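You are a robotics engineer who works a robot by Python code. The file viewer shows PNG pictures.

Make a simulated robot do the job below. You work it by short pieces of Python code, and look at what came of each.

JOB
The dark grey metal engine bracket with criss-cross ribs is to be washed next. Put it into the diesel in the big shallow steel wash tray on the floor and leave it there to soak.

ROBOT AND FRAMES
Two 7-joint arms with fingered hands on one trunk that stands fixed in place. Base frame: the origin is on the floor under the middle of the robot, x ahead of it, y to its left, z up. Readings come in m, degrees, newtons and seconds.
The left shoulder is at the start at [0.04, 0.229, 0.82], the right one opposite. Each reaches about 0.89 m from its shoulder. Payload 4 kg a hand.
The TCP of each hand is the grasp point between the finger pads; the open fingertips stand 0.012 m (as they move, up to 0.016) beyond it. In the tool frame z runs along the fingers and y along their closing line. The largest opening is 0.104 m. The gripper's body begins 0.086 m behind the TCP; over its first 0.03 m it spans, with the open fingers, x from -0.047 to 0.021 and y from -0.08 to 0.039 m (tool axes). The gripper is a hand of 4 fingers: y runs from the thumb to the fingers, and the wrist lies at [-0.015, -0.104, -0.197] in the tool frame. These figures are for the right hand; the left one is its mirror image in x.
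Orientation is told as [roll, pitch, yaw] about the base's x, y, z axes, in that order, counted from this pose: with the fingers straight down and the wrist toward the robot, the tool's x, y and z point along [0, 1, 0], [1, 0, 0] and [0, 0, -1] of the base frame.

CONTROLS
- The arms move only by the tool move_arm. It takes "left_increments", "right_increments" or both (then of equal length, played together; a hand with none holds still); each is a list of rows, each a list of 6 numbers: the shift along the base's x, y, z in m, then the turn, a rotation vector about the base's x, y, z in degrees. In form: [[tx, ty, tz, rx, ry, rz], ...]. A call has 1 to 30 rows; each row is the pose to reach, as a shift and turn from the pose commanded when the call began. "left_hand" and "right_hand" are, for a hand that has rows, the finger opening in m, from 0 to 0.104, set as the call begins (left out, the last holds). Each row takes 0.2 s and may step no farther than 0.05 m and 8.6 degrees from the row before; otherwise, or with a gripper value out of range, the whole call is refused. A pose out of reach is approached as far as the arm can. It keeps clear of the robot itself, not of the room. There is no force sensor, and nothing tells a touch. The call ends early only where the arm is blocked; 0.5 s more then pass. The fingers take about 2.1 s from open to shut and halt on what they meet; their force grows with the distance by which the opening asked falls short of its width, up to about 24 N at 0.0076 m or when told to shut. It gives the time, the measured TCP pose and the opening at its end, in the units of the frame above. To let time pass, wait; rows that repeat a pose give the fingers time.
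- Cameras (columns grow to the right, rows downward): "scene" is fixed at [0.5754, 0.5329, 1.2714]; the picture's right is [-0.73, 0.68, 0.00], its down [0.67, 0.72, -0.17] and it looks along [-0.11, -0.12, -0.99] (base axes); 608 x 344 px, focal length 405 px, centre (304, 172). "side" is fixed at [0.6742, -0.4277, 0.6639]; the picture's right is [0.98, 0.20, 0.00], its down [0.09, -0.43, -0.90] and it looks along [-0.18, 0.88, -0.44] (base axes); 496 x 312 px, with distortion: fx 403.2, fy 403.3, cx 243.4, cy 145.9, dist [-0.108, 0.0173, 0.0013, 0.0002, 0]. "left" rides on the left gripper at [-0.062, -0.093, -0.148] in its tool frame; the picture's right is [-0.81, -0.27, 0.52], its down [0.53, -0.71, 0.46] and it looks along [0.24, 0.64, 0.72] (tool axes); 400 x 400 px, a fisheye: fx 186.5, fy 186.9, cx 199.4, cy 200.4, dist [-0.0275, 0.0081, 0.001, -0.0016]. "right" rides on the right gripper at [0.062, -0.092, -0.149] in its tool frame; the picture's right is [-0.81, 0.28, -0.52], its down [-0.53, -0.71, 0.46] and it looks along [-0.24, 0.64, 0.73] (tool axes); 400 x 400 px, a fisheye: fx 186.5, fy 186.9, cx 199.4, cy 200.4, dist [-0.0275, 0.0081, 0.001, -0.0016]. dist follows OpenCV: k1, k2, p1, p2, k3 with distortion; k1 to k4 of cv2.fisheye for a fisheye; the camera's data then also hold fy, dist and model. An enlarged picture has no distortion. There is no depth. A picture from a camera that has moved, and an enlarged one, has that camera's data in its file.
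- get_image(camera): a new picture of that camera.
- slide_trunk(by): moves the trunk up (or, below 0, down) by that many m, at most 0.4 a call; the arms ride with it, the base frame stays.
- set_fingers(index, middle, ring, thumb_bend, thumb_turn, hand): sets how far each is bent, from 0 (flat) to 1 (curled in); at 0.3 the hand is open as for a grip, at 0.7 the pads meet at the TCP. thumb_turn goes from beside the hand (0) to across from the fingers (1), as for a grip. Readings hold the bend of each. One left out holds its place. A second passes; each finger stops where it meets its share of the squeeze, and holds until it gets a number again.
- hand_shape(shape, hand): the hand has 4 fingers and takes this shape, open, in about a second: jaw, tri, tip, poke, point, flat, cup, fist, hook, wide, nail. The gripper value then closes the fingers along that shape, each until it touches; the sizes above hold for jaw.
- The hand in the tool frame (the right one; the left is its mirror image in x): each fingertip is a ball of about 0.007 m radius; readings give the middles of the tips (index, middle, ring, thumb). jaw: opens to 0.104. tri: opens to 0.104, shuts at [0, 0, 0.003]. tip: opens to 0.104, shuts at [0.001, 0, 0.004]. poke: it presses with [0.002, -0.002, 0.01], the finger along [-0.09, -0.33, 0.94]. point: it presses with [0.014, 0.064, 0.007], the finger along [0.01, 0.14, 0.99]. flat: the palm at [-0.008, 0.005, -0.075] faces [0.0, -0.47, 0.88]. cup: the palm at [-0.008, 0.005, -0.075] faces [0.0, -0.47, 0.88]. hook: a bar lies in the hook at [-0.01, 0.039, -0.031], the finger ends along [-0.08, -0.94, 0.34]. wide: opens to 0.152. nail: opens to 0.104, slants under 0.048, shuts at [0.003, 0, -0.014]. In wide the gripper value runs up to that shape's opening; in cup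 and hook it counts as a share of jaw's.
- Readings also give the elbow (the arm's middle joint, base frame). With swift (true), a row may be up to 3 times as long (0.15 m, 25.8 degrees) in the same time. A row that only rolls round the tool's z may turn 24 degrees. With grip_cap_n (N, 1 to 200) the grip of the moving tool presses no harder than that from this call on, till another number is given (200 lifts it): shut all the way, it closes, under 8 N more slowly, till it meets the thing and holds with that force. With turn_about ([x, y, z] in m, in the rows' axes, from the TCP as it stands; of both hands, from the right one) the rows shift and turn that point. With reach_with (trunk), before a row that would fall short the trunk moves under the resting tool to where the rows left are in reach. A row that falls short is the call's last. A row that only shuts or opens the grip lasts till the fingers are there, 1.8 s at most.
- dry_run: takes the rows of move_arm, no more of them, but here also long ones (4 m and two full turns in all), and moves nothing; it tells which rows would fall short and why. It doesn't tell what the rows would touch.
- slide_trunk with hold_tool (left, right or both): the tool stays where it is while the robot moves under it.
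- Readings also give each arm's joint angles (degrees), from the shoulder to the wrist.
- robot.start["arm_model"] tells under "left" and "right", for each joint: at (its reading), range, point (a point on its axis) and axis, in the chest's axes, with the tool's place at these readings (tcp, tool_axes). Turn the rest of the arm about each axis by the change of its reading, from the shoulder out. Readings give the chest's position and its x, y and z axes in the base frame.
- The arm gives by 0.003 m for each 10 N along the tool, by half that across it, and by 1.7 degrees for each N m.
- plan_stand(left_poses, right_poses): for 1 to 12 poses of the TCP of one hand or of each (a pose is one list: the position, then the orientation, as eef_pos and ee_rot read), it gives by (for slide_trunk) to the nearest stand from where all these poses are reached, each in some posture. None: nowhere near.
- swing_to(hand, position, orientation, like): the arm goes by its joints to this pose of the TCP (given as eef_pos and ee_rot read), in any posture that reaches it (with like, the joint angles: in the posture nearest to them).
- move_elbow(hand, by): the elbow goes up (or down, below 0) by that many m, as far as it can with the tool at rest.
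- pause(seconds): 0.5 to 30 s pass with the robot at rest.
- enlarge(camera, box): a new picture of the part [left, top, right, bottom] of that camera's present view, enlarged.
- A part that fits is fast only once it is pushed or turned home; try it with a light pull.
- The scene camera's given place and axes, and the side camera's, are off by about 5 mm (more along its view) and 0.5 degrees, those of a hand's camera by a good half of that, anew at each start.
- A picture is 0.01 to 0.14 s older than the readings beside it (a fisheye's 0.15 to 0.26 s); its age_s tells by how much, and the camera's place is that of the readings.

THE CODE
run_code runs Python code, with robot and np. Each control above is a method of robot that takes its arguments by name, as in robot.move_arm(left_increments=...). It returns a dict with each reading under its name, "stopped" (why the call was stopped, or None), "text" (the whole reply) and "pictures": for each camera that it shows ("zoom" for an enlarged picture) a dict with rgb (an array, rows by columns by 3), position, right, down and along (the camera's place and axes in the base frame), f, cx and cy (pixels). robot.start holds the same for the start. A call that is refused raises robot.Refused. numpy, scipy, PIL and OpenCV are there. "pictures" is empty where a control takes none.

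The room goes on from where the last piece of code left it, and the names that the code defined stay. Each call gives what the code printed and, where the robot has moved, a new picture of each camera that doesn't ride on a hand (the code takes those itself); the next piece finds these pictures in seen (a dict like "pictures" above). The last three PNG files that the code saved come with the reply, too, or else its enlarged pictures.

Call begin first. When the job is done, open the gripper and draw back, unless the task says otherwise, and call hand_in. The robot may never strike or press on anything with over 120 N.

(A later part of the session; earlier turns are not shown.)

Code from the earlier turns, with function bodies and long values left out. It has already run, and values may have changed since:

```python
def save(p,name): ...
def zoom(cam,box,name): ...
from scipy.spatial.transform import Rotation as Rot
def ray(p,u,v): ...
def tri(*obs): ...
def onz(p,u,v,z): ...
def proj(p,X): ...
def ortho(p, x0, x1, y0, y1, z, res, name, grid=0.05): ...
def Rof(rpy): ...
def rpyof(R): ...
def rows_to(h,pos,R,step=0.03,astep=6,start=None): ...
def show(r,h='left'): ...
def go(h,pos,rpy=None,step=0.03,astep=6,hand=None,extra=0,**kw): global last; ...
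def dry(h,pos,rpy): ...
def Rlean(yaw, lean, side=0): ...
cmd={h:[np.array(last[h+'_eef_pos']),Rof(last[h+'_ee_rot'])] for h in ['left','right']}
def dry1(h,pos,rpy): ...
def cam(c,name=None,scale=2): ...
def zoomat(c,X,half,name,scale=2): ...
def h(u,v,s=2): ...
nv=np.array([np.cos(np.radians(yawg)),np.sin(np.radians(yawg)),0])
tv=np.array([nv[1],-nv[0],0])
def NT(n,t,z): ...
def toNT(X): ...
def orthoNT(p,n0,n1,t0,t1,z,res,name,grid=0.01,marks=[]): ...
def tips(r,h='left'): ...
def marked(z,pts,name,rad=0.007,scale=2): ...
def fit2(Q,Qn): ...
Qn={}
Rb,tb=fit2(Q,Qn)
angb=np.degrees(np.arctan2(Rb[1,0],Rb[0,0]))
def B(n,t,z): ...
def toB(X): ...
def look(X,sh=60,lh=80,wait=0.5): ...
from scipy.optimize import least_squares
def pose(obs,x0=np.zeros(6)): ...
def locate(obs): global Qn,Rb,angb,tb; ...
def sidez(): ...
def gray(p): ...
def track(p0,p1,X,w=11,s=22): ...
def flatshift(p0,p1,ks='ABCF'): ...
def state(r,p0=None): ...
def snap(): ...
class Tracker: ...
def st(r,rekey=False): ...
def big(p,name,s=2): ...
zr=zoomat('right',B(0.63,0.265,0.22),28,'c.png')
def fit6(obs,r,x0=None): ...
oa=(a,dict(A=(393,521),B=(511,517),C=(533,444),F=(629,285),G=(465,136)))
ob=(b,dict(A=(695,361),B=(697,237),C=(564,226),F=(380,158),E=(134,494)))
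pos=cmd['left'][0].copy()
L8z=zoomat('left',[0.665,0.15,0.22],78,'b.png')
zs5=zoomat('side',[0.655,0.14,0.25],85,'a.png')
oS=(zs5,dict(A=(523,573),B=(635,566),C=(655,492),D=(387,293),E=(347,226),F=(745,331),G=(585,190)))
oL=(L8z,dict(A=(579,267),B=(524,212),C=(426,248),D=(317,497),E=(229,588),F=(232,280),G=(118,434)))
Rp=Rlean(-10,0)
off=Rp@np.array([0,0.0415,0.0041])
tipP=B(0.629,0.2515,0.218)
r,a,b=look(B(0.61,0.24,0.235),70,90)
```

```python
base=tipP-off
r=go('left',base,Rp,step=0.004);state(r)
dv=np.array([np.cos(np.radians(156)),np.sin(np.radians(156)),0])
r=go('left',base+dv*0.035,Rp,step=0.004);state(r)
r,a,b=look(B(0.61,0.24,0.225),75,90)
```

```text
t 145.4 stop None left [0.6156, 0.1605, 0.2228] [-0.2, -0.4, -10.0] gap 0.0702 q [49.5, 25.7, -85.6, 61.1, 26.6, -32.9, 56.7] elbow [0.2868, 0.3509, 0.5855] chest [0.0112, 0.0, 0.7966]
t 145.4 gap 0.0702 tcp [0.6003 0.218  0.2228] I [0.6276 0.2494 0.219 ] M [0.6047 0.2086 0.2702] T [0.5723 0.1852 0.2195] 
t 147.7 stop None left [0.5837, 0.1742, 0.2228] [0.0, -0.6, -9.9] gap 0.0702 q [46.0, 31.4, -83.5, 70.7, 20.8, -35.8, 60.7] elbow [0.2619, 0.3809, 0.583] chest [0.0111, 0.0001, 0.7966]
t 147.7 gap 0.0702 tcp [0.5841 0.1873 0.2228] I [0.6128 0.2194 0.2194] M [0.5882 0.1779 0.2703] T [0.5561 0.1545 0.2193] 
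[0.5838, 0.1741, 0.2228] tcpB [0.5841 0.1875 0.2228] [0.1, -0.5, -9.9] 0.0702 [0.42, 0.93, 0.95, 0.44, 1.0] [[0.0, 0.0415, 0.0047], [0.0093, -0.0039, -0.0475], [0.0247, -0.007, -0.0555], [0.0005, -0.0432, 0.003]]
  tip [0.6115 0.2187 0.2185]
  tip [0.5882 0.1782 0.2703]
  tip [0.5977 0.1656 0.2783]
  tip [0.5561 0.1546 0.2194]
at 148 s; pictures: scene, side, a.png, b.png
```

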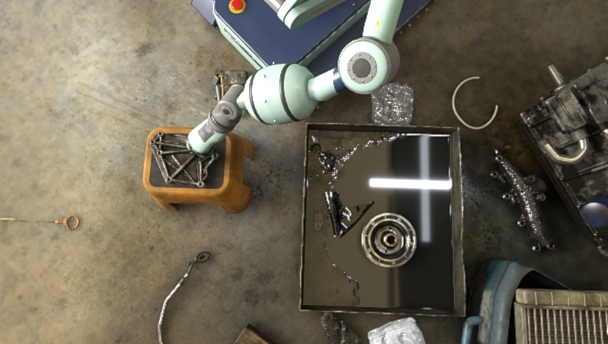

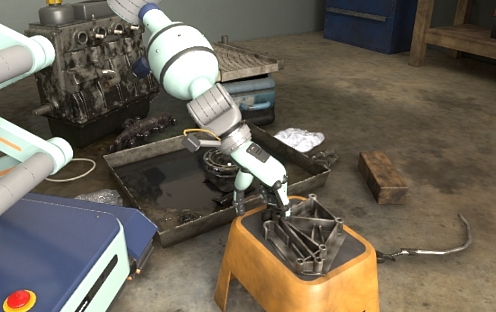

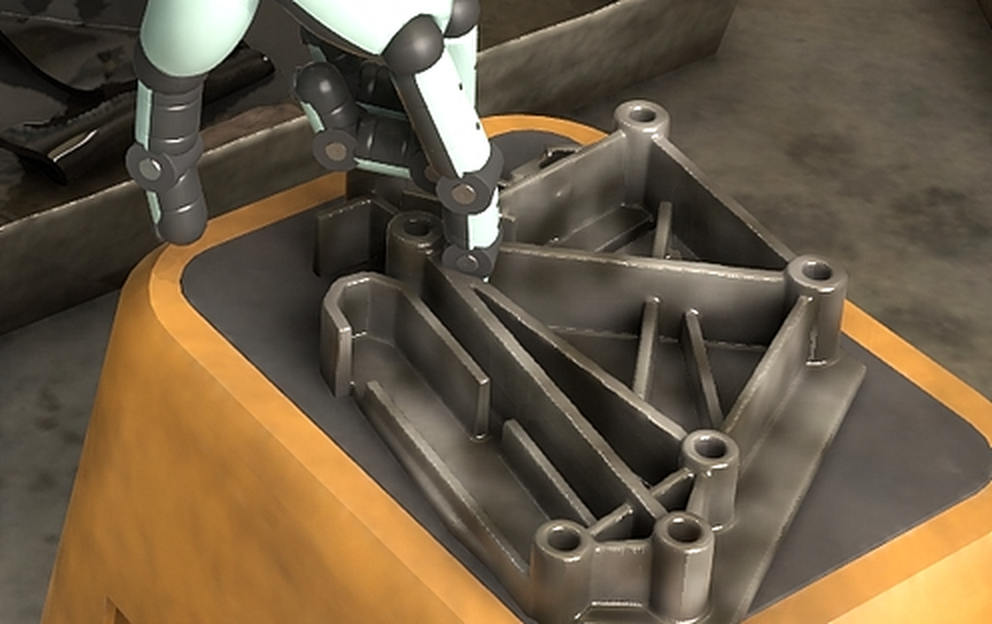

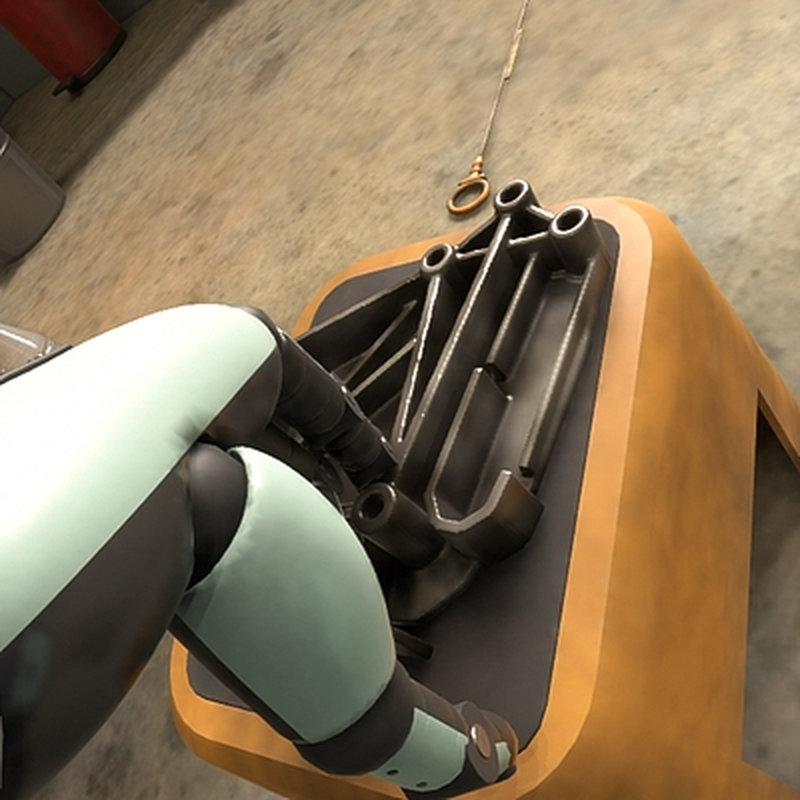

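```python
oS=(a,dict(A=(562,540),B=(684,531),C=(709,449),D=(416,229),F=(816,270),G=(642,115)))
oL=(b,dict(A=(569,218),B=(511,194),C=(438,258),D=(374,503)))
locate([oS,oL]);print('index in bracket',toB(tips(r)[0]))
G0=B(0.699,0.257,0.217);print(G0)
for d in [0.02,0.03,0.04]:
    for lean in [5,12]:
        print(d,lean,G0+dv*d,dry1('left',G0+dv*d,Rlean(38+angb,lean))[:110])
```

```text
ang 0.6 centre [0.6614 0.15  ] rms 1.18
index in bracket [0.6149 0.2298 0.2185]
[0.7074 0.1982 0.217 ]
0.02 5 [0.6892 0.2063 0.217 ] left hand would fall short: row 1 (row 1: the arm is stretched; short by 0.008 m and 3.0 degrees; no clear pos
0.02 12 [0.6892 0.2063 0.217 ] left hand would fall short: row 1 (row 1: the arm is stretched; short by 0.006 m and 2.0 degrees; no clear pos
0.03 5 [0.68   0.2104 0.217 ] every row is in reach
0.03 12 [0.68   0.2104 0.217 ] every row is in reach
0.04 5 [0.6709 0.2144 0.217 ] every row is in reach
0.04 12 [0.6709 0.2144 0.217 ] every row is in reach
at 148 s; pictures: scene, side
```

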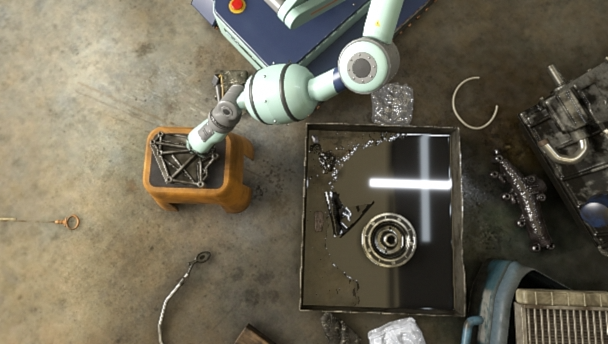

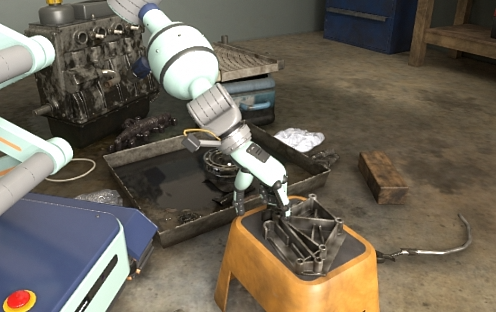

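```python
dv2=np.array([np.cos(np.radians(152)),np.sin(np.radians(152)),0])
p1=cmd['left'][0]+dv2*0.042
r=go('left',p1,Rp,step=0.004);state(r)
r=go('left',p1-dv2*0.02,Rp,step=0.004);state(r)
r=go('left',p1-dv2*0.02+[0,0,0.045],Rp,step=0.006);state(r)
go('left',[0.62,0.24,0.31],[0,0,30],step=0.015,astep=5)
r=robot.hand_shape(shape='tri',hand='left')
r=go('left',[0.62,0.24,0.31],None,hand=0.014,extra=8);print(r['left_bend'],r['left_fingertips'])
robot.pause(seconds=0.5)
L9z=zoomat('left',[0.63,0.17,0.22],78,'b.png')
zs6=zoomat('side',[0.625,0.16,0.22],70,'a.png')
```

```text
t 151.0 stop None left [0.5477, 0.1928, 0.2223] [-0.1, -0.3, -10.0] gap 0.0676 q [43.4, 37.6, -83.7, 79.8, 16.6, -37.9, 64.9] elbow [0.2452, 0.4149, 0.5853] chest [0.0106, 0.0001, 0.7963]
t 151.0 gap 0.0676 tcp [0.5708 0.1616 0.2223] I [0.5982 0.1927 0.2178] M [0.5751 0.1523 0.2698] T [0.5426 0.1289 0.2191] 
t 152.7 stop None left [0.5658, 0.1845, 0.2226] [0.1, -0.1, -9.8] gap 0.0651 q [45.1, 34.5, -83.9, 75.4, 19.1, -37.2, 62.7] elbow [0.2585, 0.3966, 0.5867] chest [0.0106, 0.0001, 0.7963]
t 152.7 gap 0.0651 tcp [0.5797 0.1794 0.2226] I [0.6072 0.2104 0.2196] M [0.584  0.1703 0.2701] T [0.5514 0.1468 0.2195] 
t 154.8 stop None left [0.5642, 0.1852, 0.2681] [0.2, -0.2, -9.8] gap 0.0701 q [48.5, 38.9, -84.6, 84.8, 21.9, -42.9, 62.8] elbow [0.255, 0.4195, 0.6063] chest [0.0107, 0.0, 0.7965]
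t 154.8 gap 0.0701 tcp [0.5789 0.1778 0.2681] I [0.607  0.2095 0.2647] M [0.5831 0.1687 0.3156] T [0.5506 0.1452 0.265 ] 
t 156.9 stop None left [0.6187, 0.2391, 0.3113] [-0.1, -0.1, 30.1] gap 0.0701 q [49.9, 33.0, -74.2, 78.2, 19.9, -69.3, 86.5] elbow [0.2808, 0.3928, 0.6052] chest [0.0114, 0.0006, 0.7956]
t 161.6 stop None left [0.6186, 0.2389, 0.3112] [-0.1, -0.1, 30.1] gap 0.0136 q [49.9, 32.9, -74.2, 78.2, 19.9, -69.3, 86.5] elbow [0.2808, 0.3928, 0.6052] chest [0.0114, 0.0006, 0.7956]
[0.64, 0.65, 0.95, 0.64, 1.0] [[-0.0075, 0.0141, 0.0035], [0.0093, 0.0141, 0.0043], [0.0247, -0.007, -0.0555], [0.0003, -0.0151, 0.0029]]
at 162 s; pictures: scene, side, b.png, a.png
```

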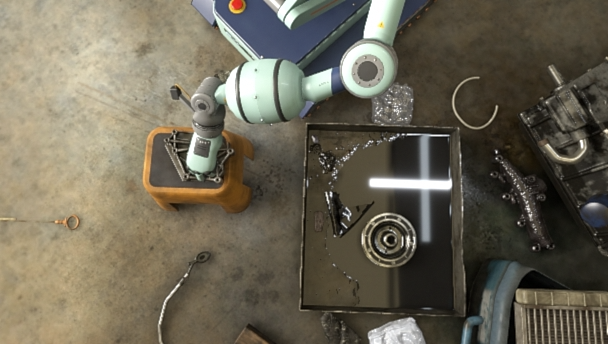

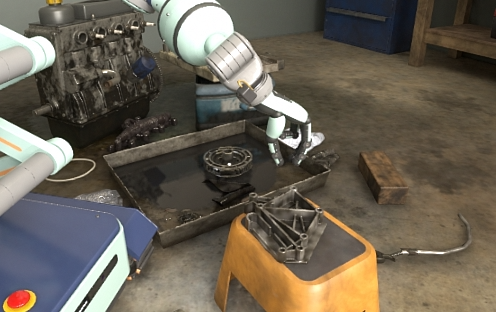

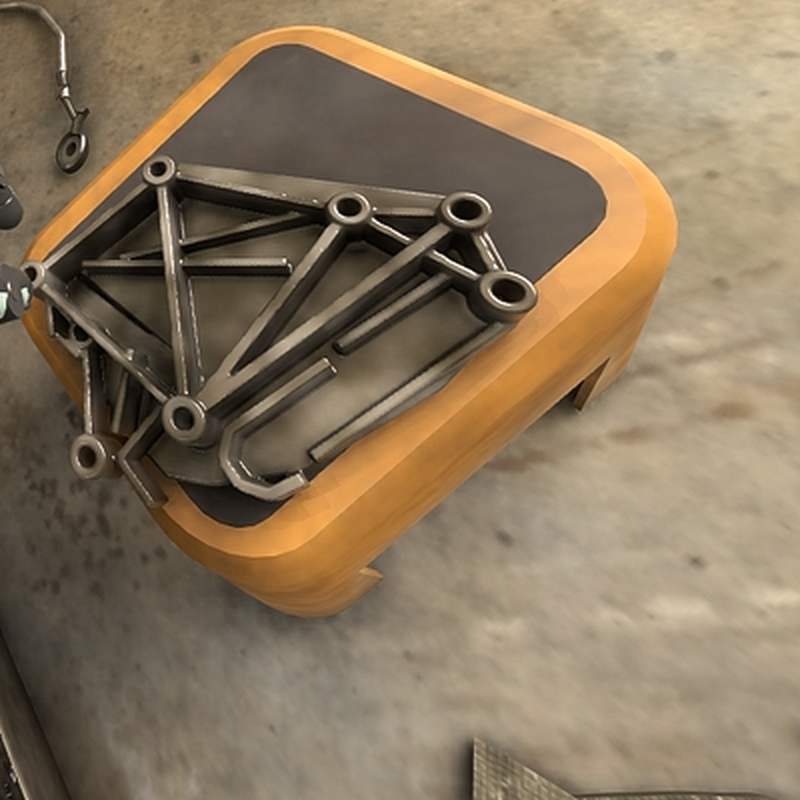

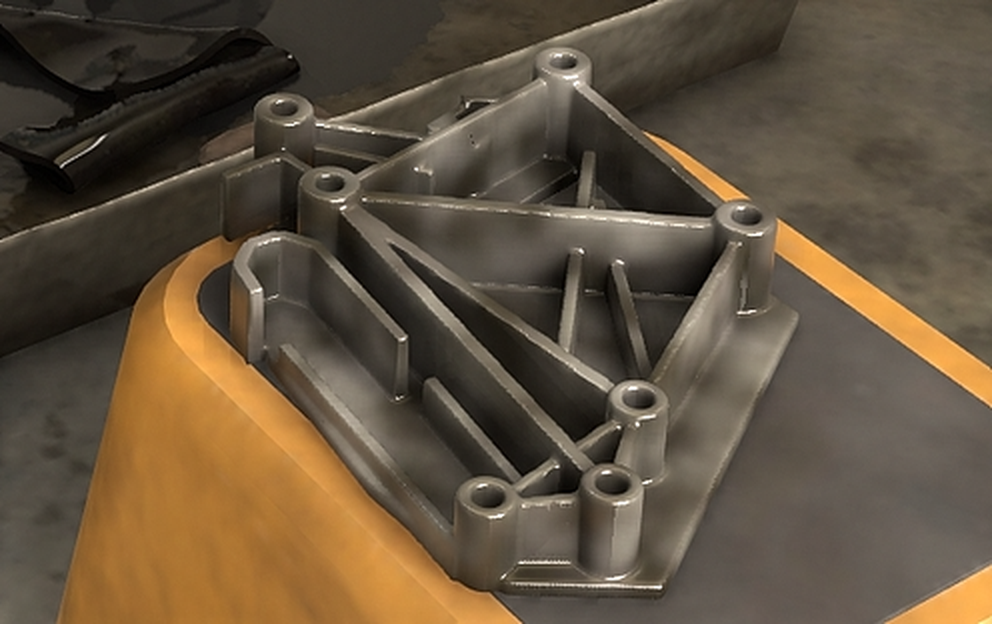

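```python
oS=(zs6,dict(A=(486,496),B=(611,483),C=(638,399),D=(329,183),E=(284,106),F=(745,215),G=(563,61)))
oL=(L9z,dict(A=(508,292),B=(465,209),C=(350,208),D=(184,417),E=(87,457),F=(159,168)))
locate([oS]);locate([oL]);locate([oS,oL])
def rel(h,poses):
    p0,Ra=cmd[h];return [list(np.r_[np.array(p)-p0,Rot.from_matrix(R@Ra.T).as_rotvec(degrees=True)]) for p,R in poses]
def drypath(poses):
    r=robot.dry_run(left_increments=rel('left',poses));print(r['text'].split('\n')[0])
yaw0=38+angb;nb=np.array([np.cos(np.radians(yaw0)),np.sin(np.radians(yaw0)),0])
G0=B(0.699,0.257,0.217);print(G0)
def piv(th,k=0.7):
    t=np.radians(th);return G0+nb*k*(0.127*np.cos(t)-0.017*np.sin(t)-0.127)+np.array([0,0,0.127*np.sin(t)+0.017*np.cos(t)-0.017])
path=[(G0+[0,0,0.03],Rlean(yaw0,6)),(G0,Rlean(yaw0,6))]+[(piv(th),Rlean(yaw0,th+6)) for th in [10,20,30,40,50,60]]
path+=[(piv(60)+[-0.01,0,0.05],Rlean(yaw0,70)),(np.array([0.50,0.36,0.38]),Rlean(45,70)),(np.array([0.36,0.52,0.37]),Rlean(55,70)),(np.array([0.22,0.6,0.33]),Rlean(60,70)),
 (np.array([0.2,0.59,0.25]),Rlean(60,70)),(np.array([0.2,0.59,0.2]),Rlean(60,65)),(np.array([0.19,0.58,0.16]),Rlean(60,55)),(np.array([0.19,0.58,0.125]),Rlean(60,48)),(np.array([0.205,0.605,0.09]),Rlean(60,35)),(np.array([0.215,0.62,0.055]),Rlean(60,20)),(np.array([0.22,0.625,0.022]),Rlean(60,8))]
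for i,(p,R) in enumerate(path): print(i+1,p,rpyof(R).round(0))
drypath(path)
```

```text
ang 3.2 centre [0.6268 0.1709] rms 1.04
ang 3.6 centre [0.6271 0.1723] rms 0.61
ang 3.4 centre [0.6269 0.1718] rms 1.18
[0.6704 0.2222 0.217 ]
1 [0.6704 0.2222 0.247 ] [ 0. -6. 41.]
2 [0.6704 0.2222 0.217 ] [ 0. -6. 41.]
3 [0.6679 0.2199 0.2388] [  0. -16.  41.]
4 [0.6634 0.2159 0.2594] [  0. -26.  41.]
5 [0.657  0.2104 0.2782] [  0. -36.  41.]
6 [0.6491 0.2034 0.2947] [ -0. -46.  41.]
7 [0.6398 0.1952 0.3082] [  0. -56.  41.]
8 [0.6293 0.186  0.3185] [ -0. -66.  41.]
9 [0.6193 0.186  0.3685] [  0. -70.  41.]
10 [0.5  0.36 0.38] [  0. -70.  45.]
11 [0.36 0.52 0.37] [ -0. -70.  55.]
12 [0.22 0.6  0.33] [ -0. -70.  60.]
13 [0.2  0.59 0.25] [ -0. -70.  60.]
14 [0.2  0.59 0.2 ] [  0. -65.  60.]
15 [0.19 0.58 0.16] [  0. -55.  60.]
16 [0.19  0.58  0.125] [  0. -48.  60.]
17 [0.205 0.605 0.09 ] [  0. -35.  60.]
18 [0.215 0.62  0.055] [  0. -20.  60.]
19 [0.22  0.625 0.022] [ 0. -8. 60.]
left hand would fall short: row 19 (row 19: joint 7 at its end (1 is at the shoulder); short by 0.007 m and 2.0 degrees; no clear posture reaches the last pose from here; with reach_with the robot looks for a place from which the rows are in reach)
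at 162 s; pictures: scene, side
```

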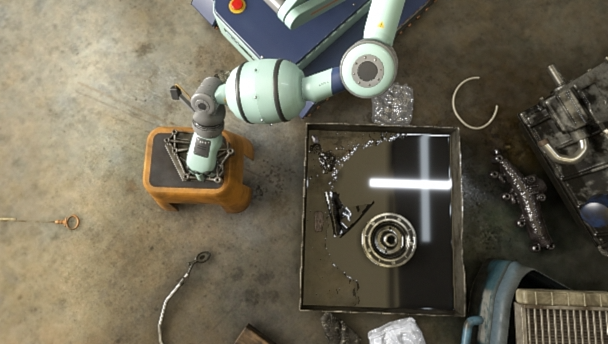

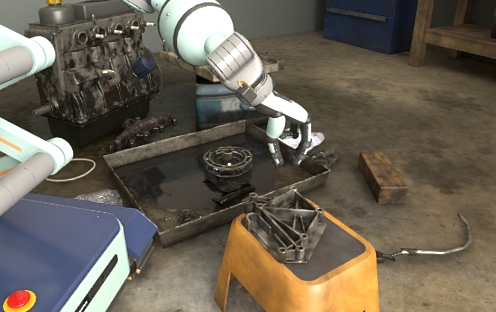

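```python
r=robot.move_elbow(hand='left',by=-0.09);show(r);print(r['text'].split('\n')[-5:])
for th in [0,10,20,30,40,50,60]:
    r=go('left',piv(th)+[0,0,0.06],Rlean(yaw0,th+6),step=0.012,astep=3)
```

```text
t 163.9 stop None left [0.6179, 0.2375, 0.3109] [0.0, 0.0, 30.0] gap 0.0136 q [28.3, 18.1, -31.7, 78.2, -2.5, -73.4, 58.7] elbow [0.2186, 0.3187, 0.5149] chest [0.0114, 0.0006, 0.7959]
['right_joint angles: [58.1, 83.9, -63.5, 145.5, -129.8, 72.2, -113.6]', 'right_elbow: [0.1013, -0.5689, 0.7731]', 'trunk travel left (down, up): [0.0, 0.507]', 'chest position: [0.0114, 0.0006, 0.7959]', 'chest axes: [[0.9999, 0.0, -0.0134], [0.0, 1.0, 0.0], [0.0134, 0.0, 0.9999]]']
t 165.7 stop None left [0.6701, 0.2234, 0.2769] [0.3, -6.2, 41.2] gap 0.0136 q [37.2, 6.7, -33.9, 52.2, -17.7, -66.0, 75.3] elbow [0.2699, 0.2535, 0.5327] chest [0.0114, 0.0005, 0.7959]
t 167.4 stop None left [0.6665, 0.221, 0.3008] [0.0, -16.1, 41.4] gap 0.0136 q [33.7, 8.1, -37.2, 60.4, -27.3, -69.4, 81.2] elbow [0.2515, 0.2586, 0.5228] chest [0.0114, 0.0006, 0.7959]
t 168.7 stop None left [0.6617, 0.2163, 0.3229] [0.0, -26.0, 41.4] gap 0.0136 q [31.3, 8.6, -41.0, 64.6, -37.8, -72.4, 87.3] elbow [0.2352, 0.2644, 0.5159] chest [0.0114, 0.0005, 0.7959]
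t 169.9 stop None left [0.6566, 0.2101, 0.3394] [0.1, -36.2, 41.4] gap 0.0136 q [29.8, 8.4, -45.3, 65.4, -48.6, -75.6, 93.7] elbow [0.2284, 0.2562, 0.5099] chest [0.0114, 0.0006, 0.7959]
t 170.9 stop None left [0.647, 0.2011, 0.3538] [-0.1, -46.0, 41.4] gap 0.0136 q [28.9, 8.0, -49.4, 64.6, -58.3, -79.4, 99.5] elbow [0.2253, 0.2518, 0.5028] chest [0.0113, 0.0006, 0.7959]
t 172.1 stop None left [0.6391, 0.1955, 0.369] [0.0, -56.2, 41.2] gap 0.0136 q [29.0, 7.0, -53.5, 60.8, -67.6, -83.8, 105.3] elbow [0.2206, 0.2428, 0.5031] chest [0.0113, 0.0005, 0.7959]
t 173.3 stop None left [0.6285, 0.1865, 0.3779] [0.1, -65.9, 41.3] gap 0.0136 q [29.6, 4.8, -57.5, 54.0, -75.9, -89.0, 111.5] elbow [0.2256, 0.232, 0.5017] chest [0.0113, 0.0006, 0.7959]
at 173 s; pictures: scene, side
```

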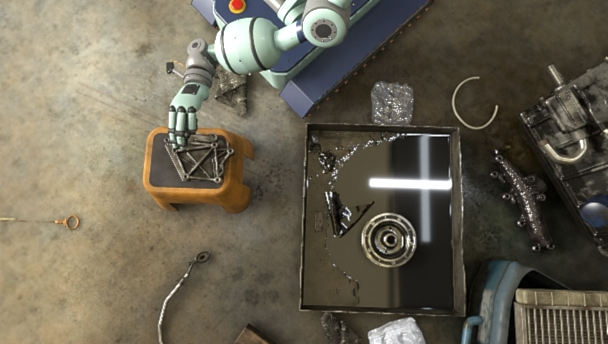

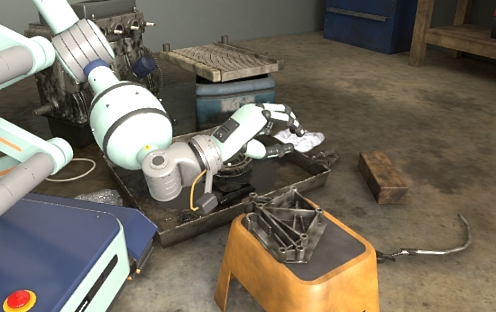

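```python
def AB(a,b,z):
    o=np.array([0.326,0.272,0]);ua=np.array([0.391,0.398,0]);ua=ua/np.linalg.norm(ua);ub=np.array([-ua[1],ua[0],0])
    return o+a*ua+b*ub+np.array([0,0,z])
def toAB(X):
    o=np.array([0.326,0.272,0]);ua=np.array([0.391,0.398,0]);ua=ua/np.linalg.norm(ua);ub=np.array([-ua[1],ua[0],0])
    return np.array([(X-o)@ua,(X-o)@ub,X[2]])
go('left',[0.58,0.24,0.39],Rlean(44,70),step=0.02,astep=3)
go('left',[0.48,0.38,0.38],Rlean(48,70),step=0.02,astep=3)
go('left',[0.35,0.52,0.35],Rlean(52,70),step=0.02,astep=3)
go('left',AB(0.15,0.29,0.28),Rlean(52,70),step=0.02,astep=3)
robot.pause(seconds=0.5)
T1=cam('left','l1.png')
go('left',AB(0.14,0.29,0.21),Rlean(52,66),step=0.015,astep=3)
```

```text
t 174.6 stop None left [0.5804, 0.2402, 0.3899] [0.0, -69.9, 43.8] gap 0.0136 q [23.5, 15.1, -58.6, 68.5, -77.4, -94.9, 108.6] elbow [0.1898, 0.2931, 0.4897] chest [0.0105, -0.0004, 0.7962]
t 177.4 stop None left [0.4788, 0.3815, 0.3809] [0.8, -70.1, 47.1] gap 0.0136 q [9.3, 35.5, -54.4, 87.4, -74.8, -98.8, 112.9] elbow [0.108, 0.4092, 0.5061] chest [0.0104, -0.0004, 0.7948]
t 179.8 stop None left [0.3476, 0.5226, 0.3514] [0.1, -70.0, 52.1] gap 0.0136 q [-10.4, 49.7, -46.5, 89.2, -70.9, -102.3, 131.7] elbow [0.0146, 0.4791, 0.5572] chest [0.0102, 0.0002, 0.7961]
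t 181.8 stop None left [0.2217, 0.5826, 0.2791] [0.1, -70.1, 51.9] gap 0.0136 q [-21.4, 44.7, -43.3, 68.9, -74.0, -101.8, 155.1] elbow [-0.0333, 0.4572, 0.547] chest [0.0101, 0.0002, 0.7964]
t 183.8 stop None left [0.2167, 0.5748, 0.2122] [0.2, -66.2, 51.6] gap 0.0136 q [-14.2, 34.3, -45.5, 48.3, -75.7, -95.7, 164.4] elbow [-0.0111, 0.4041, 0.5017] chest [0.0101, 0.0002, 0.7964]
at 184 s; pictures: scene, side, l1.png
```

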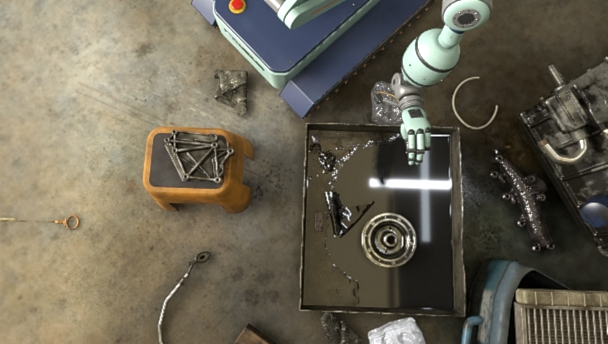

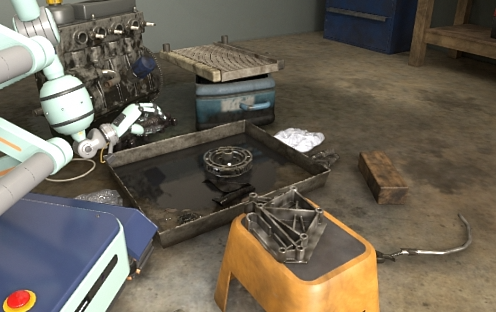

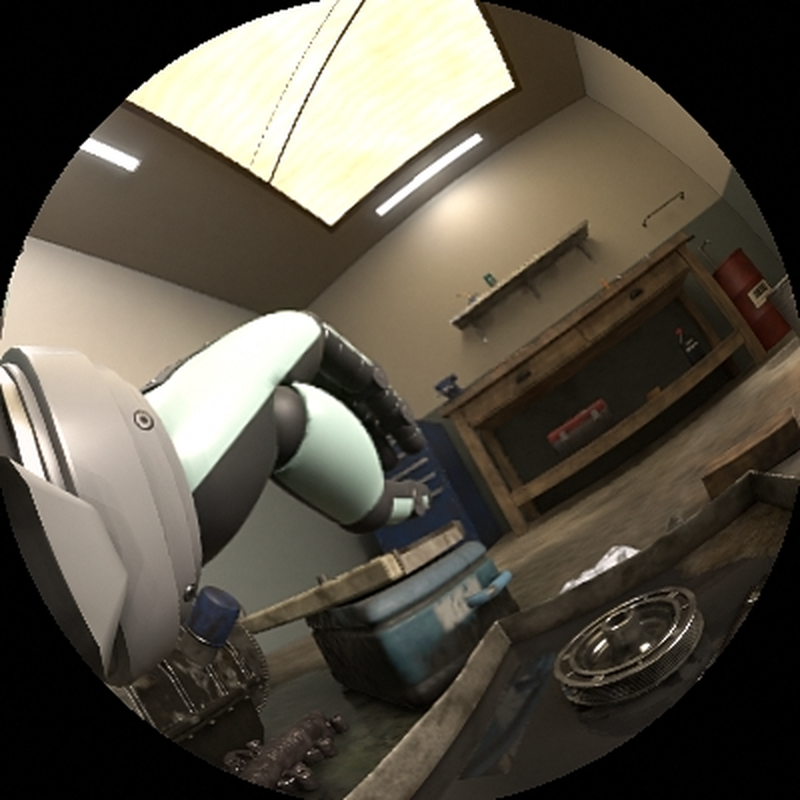

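```python
yawT=66
go('left',AB(0.14,0.29,0.21),Rlean(yawT,66),step=0.015,astep=3)
desc=[(AB(0.135,0.295,0.17),Rlean(yawT,60)),(AB(0.13,0.295,0.135),Rlean(yawT,52)),(AB(0.145,0.295,0.105),Rlean(yawT,43)),(AB(0.155,0.295,0.08),Rlean(yawT,33)),(AB(0.162,0.295,0.05),Rlean(yawT,20)),(AB(0.165,0.295,0.022),Rlean(yawT,9))]
drypath(desc)
for p,R in desc[:4]:
    r=go('left',p,R,step=0.01,astep=3)
    if r['stopped']: break
robot.pause(seconds=0.5)
T2=cam('left','l1.png')
zz=zoomat('side',AB(0.1,0.29,0.1),80,'a.png')
```

```text
t 185.1 stop None left [0.2159, 0.5753, 0.2112] [0.1, -66.0, 65.7] gap 0.0136 q [-12.8, 31.1, -39.8, 51.8, -68.8, -98.2, 155.3] elbow [-0.0047, 0.3929, 0.4954] chest [0.0102, 0.0002, 0.7964]
every row is in reach
t 186.5 stop None left [0.2098, 0.574, 0.1719] [0.0, -60.4, 65.9] gap 0.0136 q [-9.8, 27.3, -40.4, 42.2, -67.7, -91.5, 160.3] elbow [0.0089, 0.3673, 0.482] chest [0.0101, 0.0002, 0.7964]
t 187.8 stop None left [0.2045, 0.572, 0.1354] [-0.1, -52.2, 66.1] gap 0.0136 q [-9.3, 26.4, -40.5, 39.8, -65.4, -83.2, 161.8] elbow [0.0123, 0.3636, 0.4805] chest [0.0102, 0.0002, 0.7964]
t 189.0 stop None left [0.2157, 0.5834, 0.1037] [0.3, -43.4, 65.9] gap 0.0136 q [-7.3, 27.3, -40.3, 37.6, -62.3, -72.3, 161.3] elbow [0.0221, 0.3676, 0.4815] chest [0.0102, 0.0002, 0.7964]
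t 190.1 stop None left [0.2239, 0.5888, 0.0809] [0.1, -33.6, 65.9] gap 0.0136 q [-7.4, 30.0, -39.0, 40.6, -57.3, -61.5, 157.5] elbow [0.0231, 0.3854, 0.4862] chest [0.0102, 0.0002, 0.7964]
at 191 s; pictures: scene, side, l1.png, a.png
```

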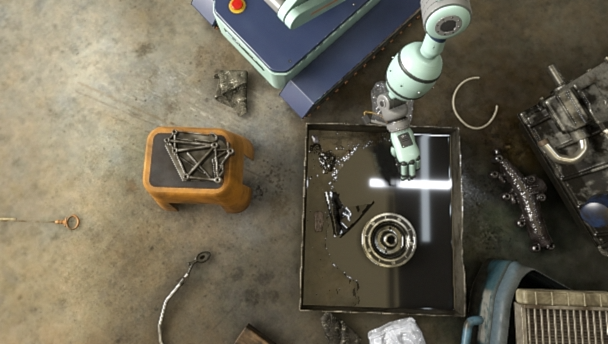

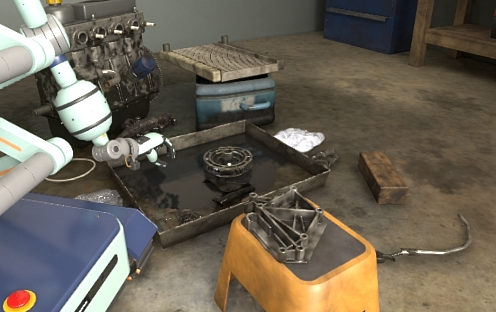

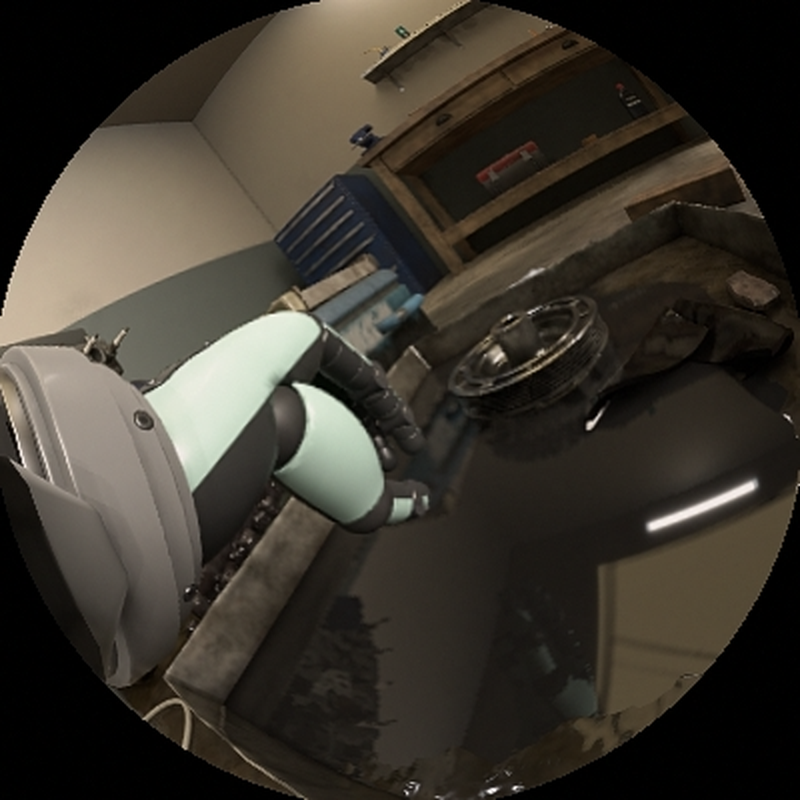

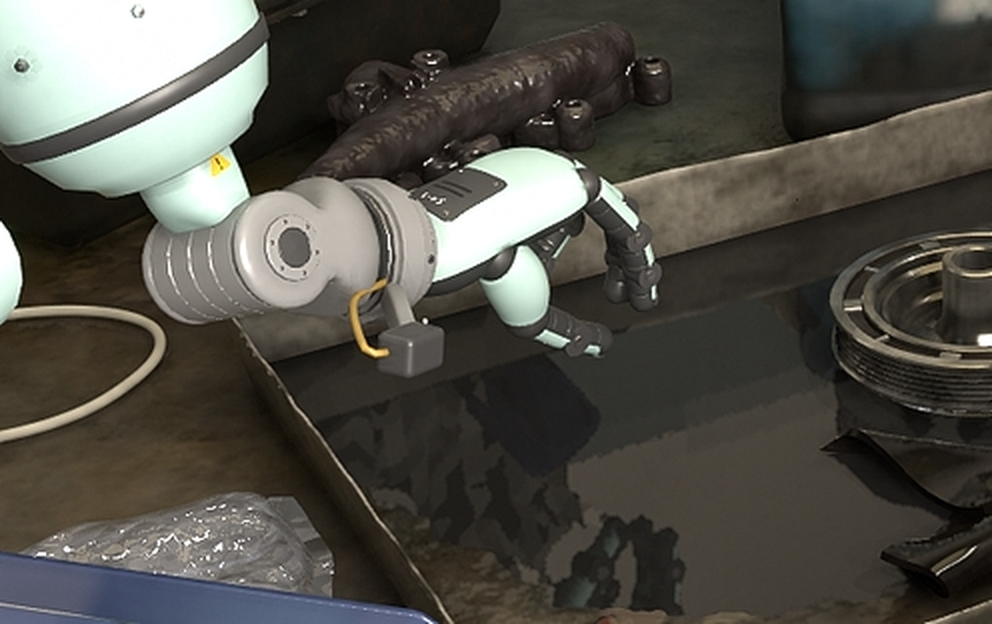

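```python
r=go('left',AB(0.16,0.29,0.20),Rlean(yawT,10),step=0.015,astep=3)
robot.pause(seconds=0.5)
T3=cam('left','l1.png')
go('left',[0.38,0.48,0.33],Rlean(55,10),step=0.025,astep=3)
go('left',[0.60,0.28,0.33],Rlean(45,8),step=0.025,astep=3)
Rg=Rlean(yaw0,5)
go('left',B(0.700,0.256,0.28),Rg,step=0.015)
go('left',B(0.700,0.256,0.248),Rg,step=0.006,hand=0.013)
r,a,b=look(B(0.68,0.255,0.23),45,60)
marked(b,[Qn[k] for k in 'ABCDEFG']+list(tips(r)),'b.png')
```

```text
t 193.0 stop None left [0.23, 0.5894, 0.2029] [0.2, -10.3, 65.8] gap 0.0136 q [-30.7, 62.9, -26.7, 94.5, -14.2, -59.3, 132.4] elbow [-0.0237, 0.53, 0.6357] chest [0.0108, 0.0003, 0.7954]
t 196.2 stop None left [0.3787, 0.4784, 0.3306] [0.2, -10.1, 54.8] gap 0.0136 q [-11.2, 64.1, -26.6, 116.2, -0.9, -78.6, 105.7] elbow [0.035, 0.534, 0.6302] chest [0.0108, 0.0005, 0.7953]
t 199.0 stop None left [0.5967, 0.2811, 0.3311] [0.4, -8.0, 45.2] gap 0.0136 q [30.2, 26.7, -43.6, 85.2, -6.1, -84.4, 82.1] elbow [0.2179, 0.3663, 0.5322] chest [0.0111, 0.0003, 0.795]
t 200.9 stop None left [0.6672, 0.2247, 0.2792] [0.3, -5.0, 41.7] gap 0.0136 q [40.8, 11.5, -45.8, 53.2, -7.0, -68.2, 80.5] elbow [0.2794, 0.2744, 0.5497] chest [0.011, 0.0005, 0.795]
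t 202.5 stop None left [0.6719, 0.2253, 0.2483] [0.2, -5.1, 41.7] gap 0.0128 q [41.9, 8.3, -46.3, 43.2, -8.8, -61.4, 82.9] elbow [0.2839, 0.2577, 0.5538] chest [0.011, 0.0005, 0.7951]
[0.6717, 0.2256, 0.2478] tcpB [0.7022 0.2553 0.2478] [0.2, -5.0, 41.7] 0.0128 [0.65, 0.65, 0.95, 0.65, 1.0] [[-0.0076, 0.013, 0.0038], [0.0093, 0.0141, 0.0043], [0.0247, -0.007, -0.0555], [-0.0005, -0.0141, 0.0026]]
  tip [0.7155 0.2628 0.2451]
  tip [0.7166 0.2459 0.2448]
  tip [0.6903 0.2308 0.3026]
  tip [0.6884 0.2558 0.244 ]
at 203 s; pictures: scene, side, l1.png, a.png, b.png
```

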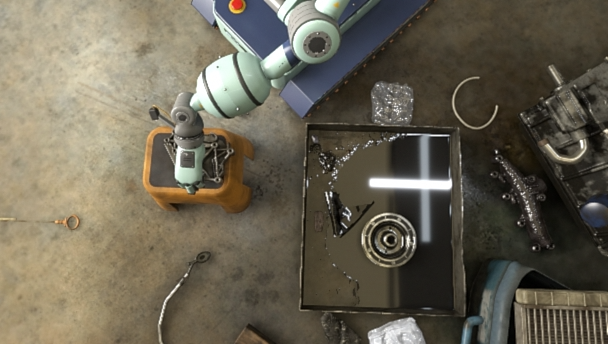

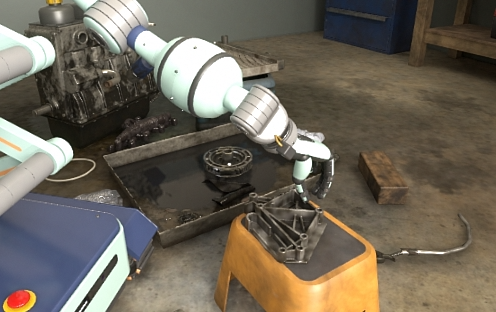

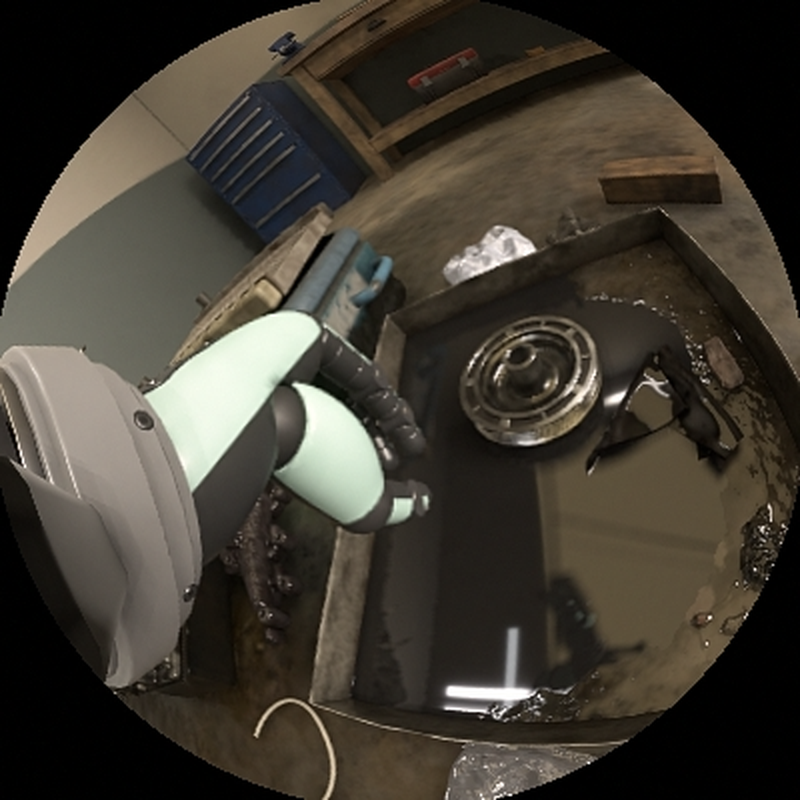

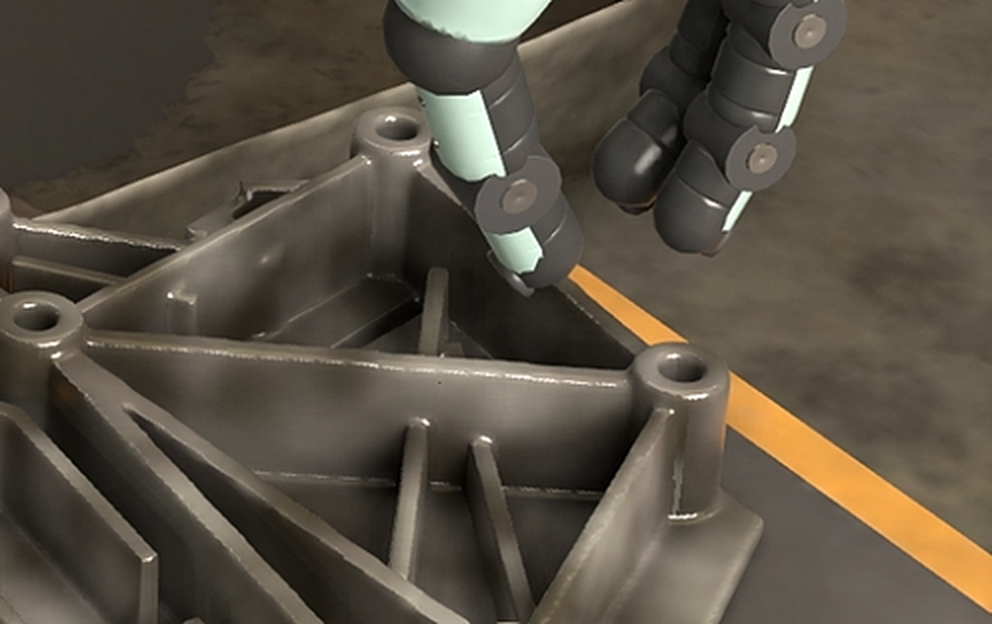

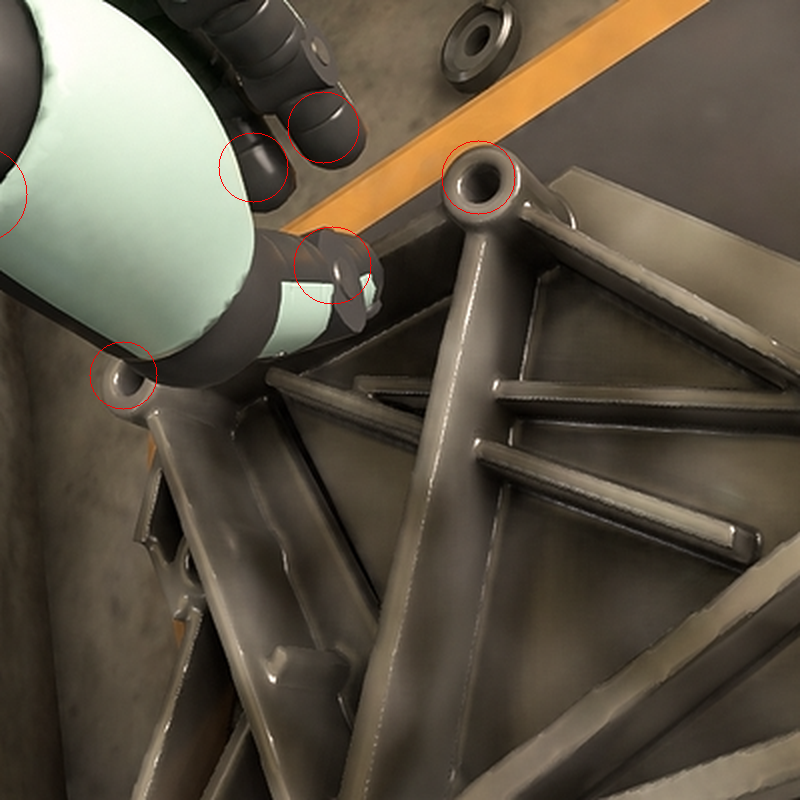

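```python
locate([(b,dict(F=(484,185),G=(127,378))),(a,dict(F=(680,368),G=(395,129),D=(36,317)))])
def goc(target,R,**kw):
    r=go('left',target+corr,R,**kw);return r
corr=np.zeros(3)
p0=sidez()
def sh(): return flatshift(p0,sidez(),'ABCD')
for z in [0.238,0.228,0.221,0.2175]:
    tg=B(0.700,0.2565,z)
    r=go('left',tg+corr,Rg,step=0.002)
    e=tg-np.array(r['left_eef_pos']);corr[:2]+=0.6*e[:2]
    state(r);print('   ',sh())
r,a,b=look(B(0.68,0.255,0.225),45,60)
```

```text
ang 2.9 centre [0.626  0.1711] rms 1.06
t 204.7 stop None left [0.6686, 0.2228, 0.2363] [0.3, -5.0, 41.7] gap 0.0128 q [42.0, 7.2, -46.6, 40.3, -9.7, -59.5, 84.1] elbow [0.2849, 0.2519, 0.5509] chest [0.011, 0.0005, 0.795]
t 204.7 gap 0.0128 tcp [0.699  0.2548 0.2363] I [0.7124 0.2622 0.2336] M [0.7133 0.2452 0.2333] T [0.6852 0.2555 0.2325] 
    A[ 0. -0.] B[ 0. -0.] C[ 0. -0.] D[ 0. -0.]
t 206.3 stop None left [0.6696, 0.2232, 0.2287] [0.2, -5.1, 41.7] gap 0.0128 q [43.1, 5.5, -46.8, 35.1, -10.4, -56.4, 85.1] elbow [0.2908, 0.2386, 0.5585] chest [0.011, 0.0004, 0.7951]
t 206.3 gap 0.0128 tcp [0.7    0.2551 0.2287] I [0.7134 0.2625 0.226 ] M [0.7143 0.2456 0.2257] T [0.6862 0.2558 0.2249] 
    A[-0. -0.] B[ 0. -0.] C[ 0. -0.] D[ 0. -0.]
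t 207.6 stop None left [0.6708, 0.2215, 0.2212] [0.2, -5.1, 41.6] gap 0.0127 q [44.2, 3.9, -47.0, 30.5, -11.0, -53.8, 86.0] elbow [0.2917, 0.2258, 0.5609] chest [0.0109, 0.0004, 0.7951]
t 207.6 gap 0.0127 tcp [0.6998 0.2572 0.2212] I [0.7132 0.2646 0.2185] M [0.7141 0.2477 0.2182] T [0.6881 0.2563 0.2175] 
    A[-0.1  0. ] B[-0.1  0. ] C[-0.  0.] D[0. 0.]
t 208.4 stop None left [0.6707, 0.221, 0.2185] [0.2, -4.9, 41.6] gap 0.0123 q [44.3, 3.7, -47.0, 29.7, -11.1, -53.3, 86.3] elbow [0.2974, 0.23, 0.566] chest [0.0107, 0.0004, 0.7951]
t 208.4 gap 0.0123 tcp [0.6994 0.2575 0.2185] I [0.7128 0.2649 0.2158] M [0.7137 0.248  0.2155] T [0.6857 0.2585 0.214 ] 
    A[-0.7  0.4] B[-0.7  0.5] C[-0.5  0.5] D[-0.   0.4]
[0.6705, 0.2211, 0.2183] tcpB [0.6993 0.2573 0.2183] [0.2, -5.0, 41.6] 0.0123 [0.65, 0.65, 0.95, 0.65, 1.0] [[-0.0076, 0.013, 0.0038], [0.0093, 0.0141, 0.0043], [0.0247, -0.007, -0.0555], [-0.0008, -0.0141, 0.0033]]
  tip [0.7127 0.2647 0.2156]
  tip [0.7136 0.2478 0.2153]
  tip [0.6872 0.2329 0.2731]
  tip [0.6856 0.2583 0.2138]
at 209 s; pictures: scene, side, a.png, b.png
```

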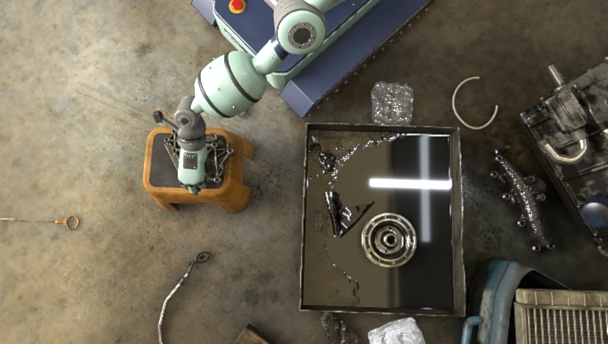

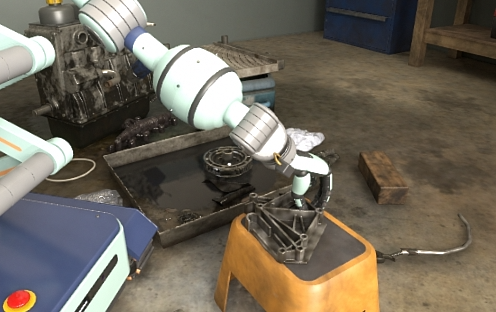

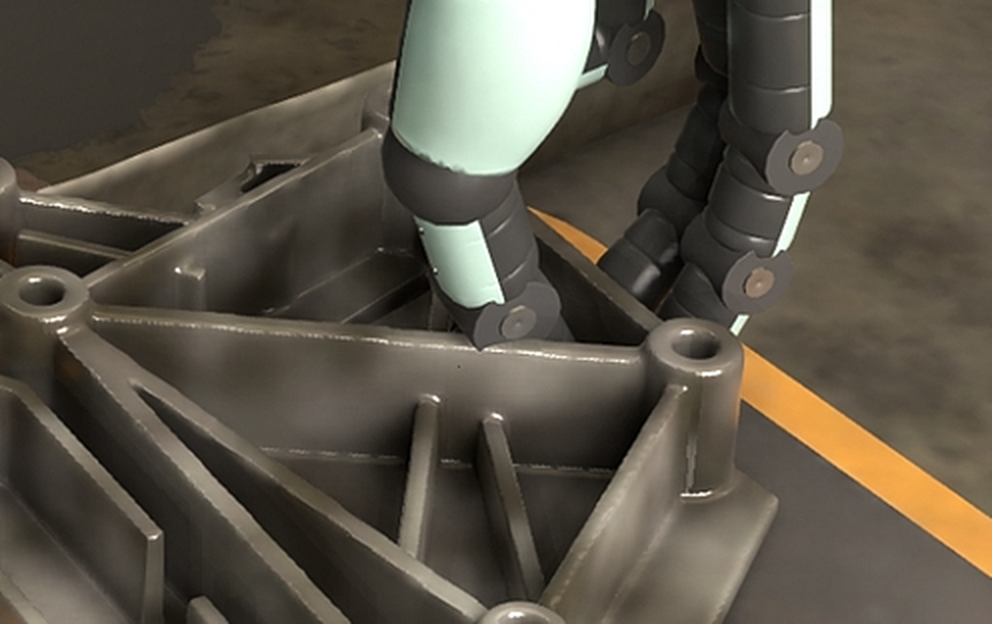

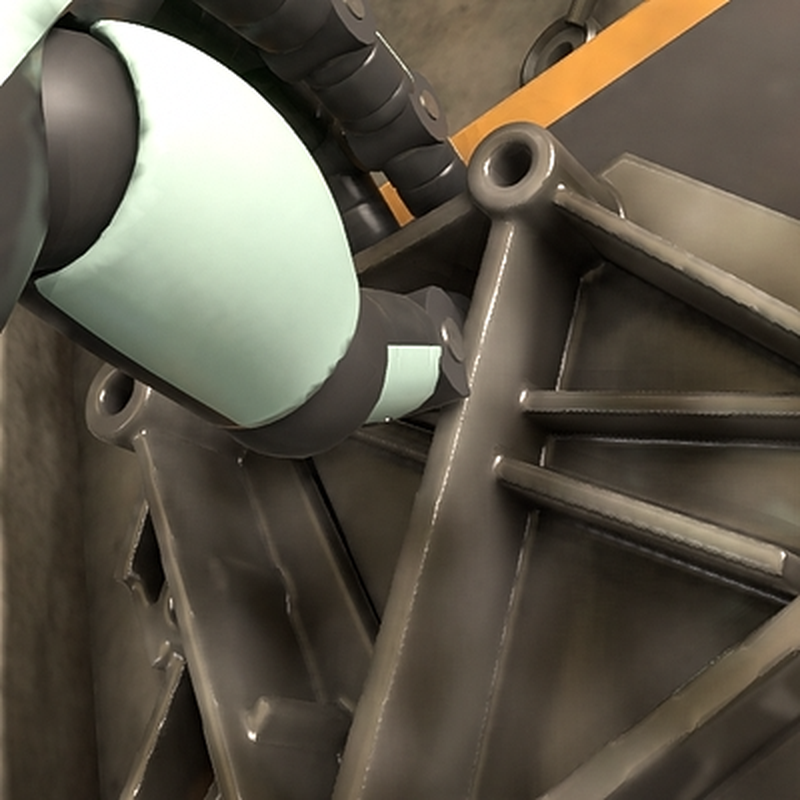

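```python
for cap in [6,14,200]:
    r=robot.move_arm(left_increments=[[0]*6]*4,left_hand=0.0,grip_cap_n=cap);state(r);print('   ',sh())
    r=robot.pause(seconds=0.8);state(r);print('   ',sh())
r,a,b=look(B(0.68,0.255,0.225),45,75)
```

```text
t 210.5 gap 0.0 tcp [0.6991 0.2575 0.218 ] I [0.7012 0.2656 0.2141] M [0.7039 0.249  0.2151] T [0.6918 0.2584 0.2158] 
    A[-1.6  0.4] B[-1.8  0.5] C[-1.7  0.7] D[-1.   0.6]
t 211.3 gap 0.0 tcp [0.6991 0.2575 0.218 ] I [0.7011 0.2655 0.2141] M [0.7038 0.2489 0.215 ] T [0.6917 0.2583 0.2158] 
    A[-1.6  0.4] B[-1.8  0.5] C[-1.7  0.7] D[-1.   0.6]
t 212.2 gap 0.0 tcp [0.699  0.2575 0.2181] I [0.7016 0.2647 0.2144] M [0.7025 0.2484 0.2147] T [0.6935 0.2576 0.2164] 
    A[-1.7  0.2] B[-2.   0.4] C[-1.8  0.5] D[-1.1  0.4]
t 213.0 gap 0.0 tcp [0.6989 0.2575 0.218 ] I [0.7015 0.2646 0.2143] M [0.7024 0.2483 0.2146] T [0.6934 0.2576 0.2163] 
    A[-1.9  0.1] B[-2.1  0.3] C[-1.8  0.5] D[-1.2  0.3]
t 213.9 gap 0.0 tcp [0.699  0.2573 0.2185] I [0.7021 0.2635 0.2148] M [0.7027 0.2472 0.2149] T [0.6943 0.2571 0.2161] 
    A[-0.1  0.6] B[0.  0.5] C[0.1 0.4] D[-0.4  0.6]
t 214.7 gap 0.0 tcp [0.699  0.2573 0.2185] I [0.702  0.2646 0.2153] M [0.7027 0.2472 0.2149] T [0.6943 0.2571 0.2161] 
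    A[-0.1  0.6] B[0.  0.5] C[0.1 0.4] D[-0.4  0.5]
[0.6704, 0.2208, 0.2187] tcpB [0.6991 0.2575 0.2187] [0.2, -5.2, 41.7] 0.0 [0.71, 0.71, 1.0, 0.72, 1.0] [[-0.0074, 0.0026, 0.0034], [0.01, 0.0035, 0.004], [0.0247, -0.0035, -0.0657], [0.0002, -0.0049, 0.002]]
  tip [0.7021 0.2648 0.2155]
  tip [0.7028 0.2474 0.2151]
  tip [0.6893 0.2331 0.2839]
  tip [0.6944 0.2573 0.2163]
at 215 s; pictures: scene, side, a.png, b.png
```

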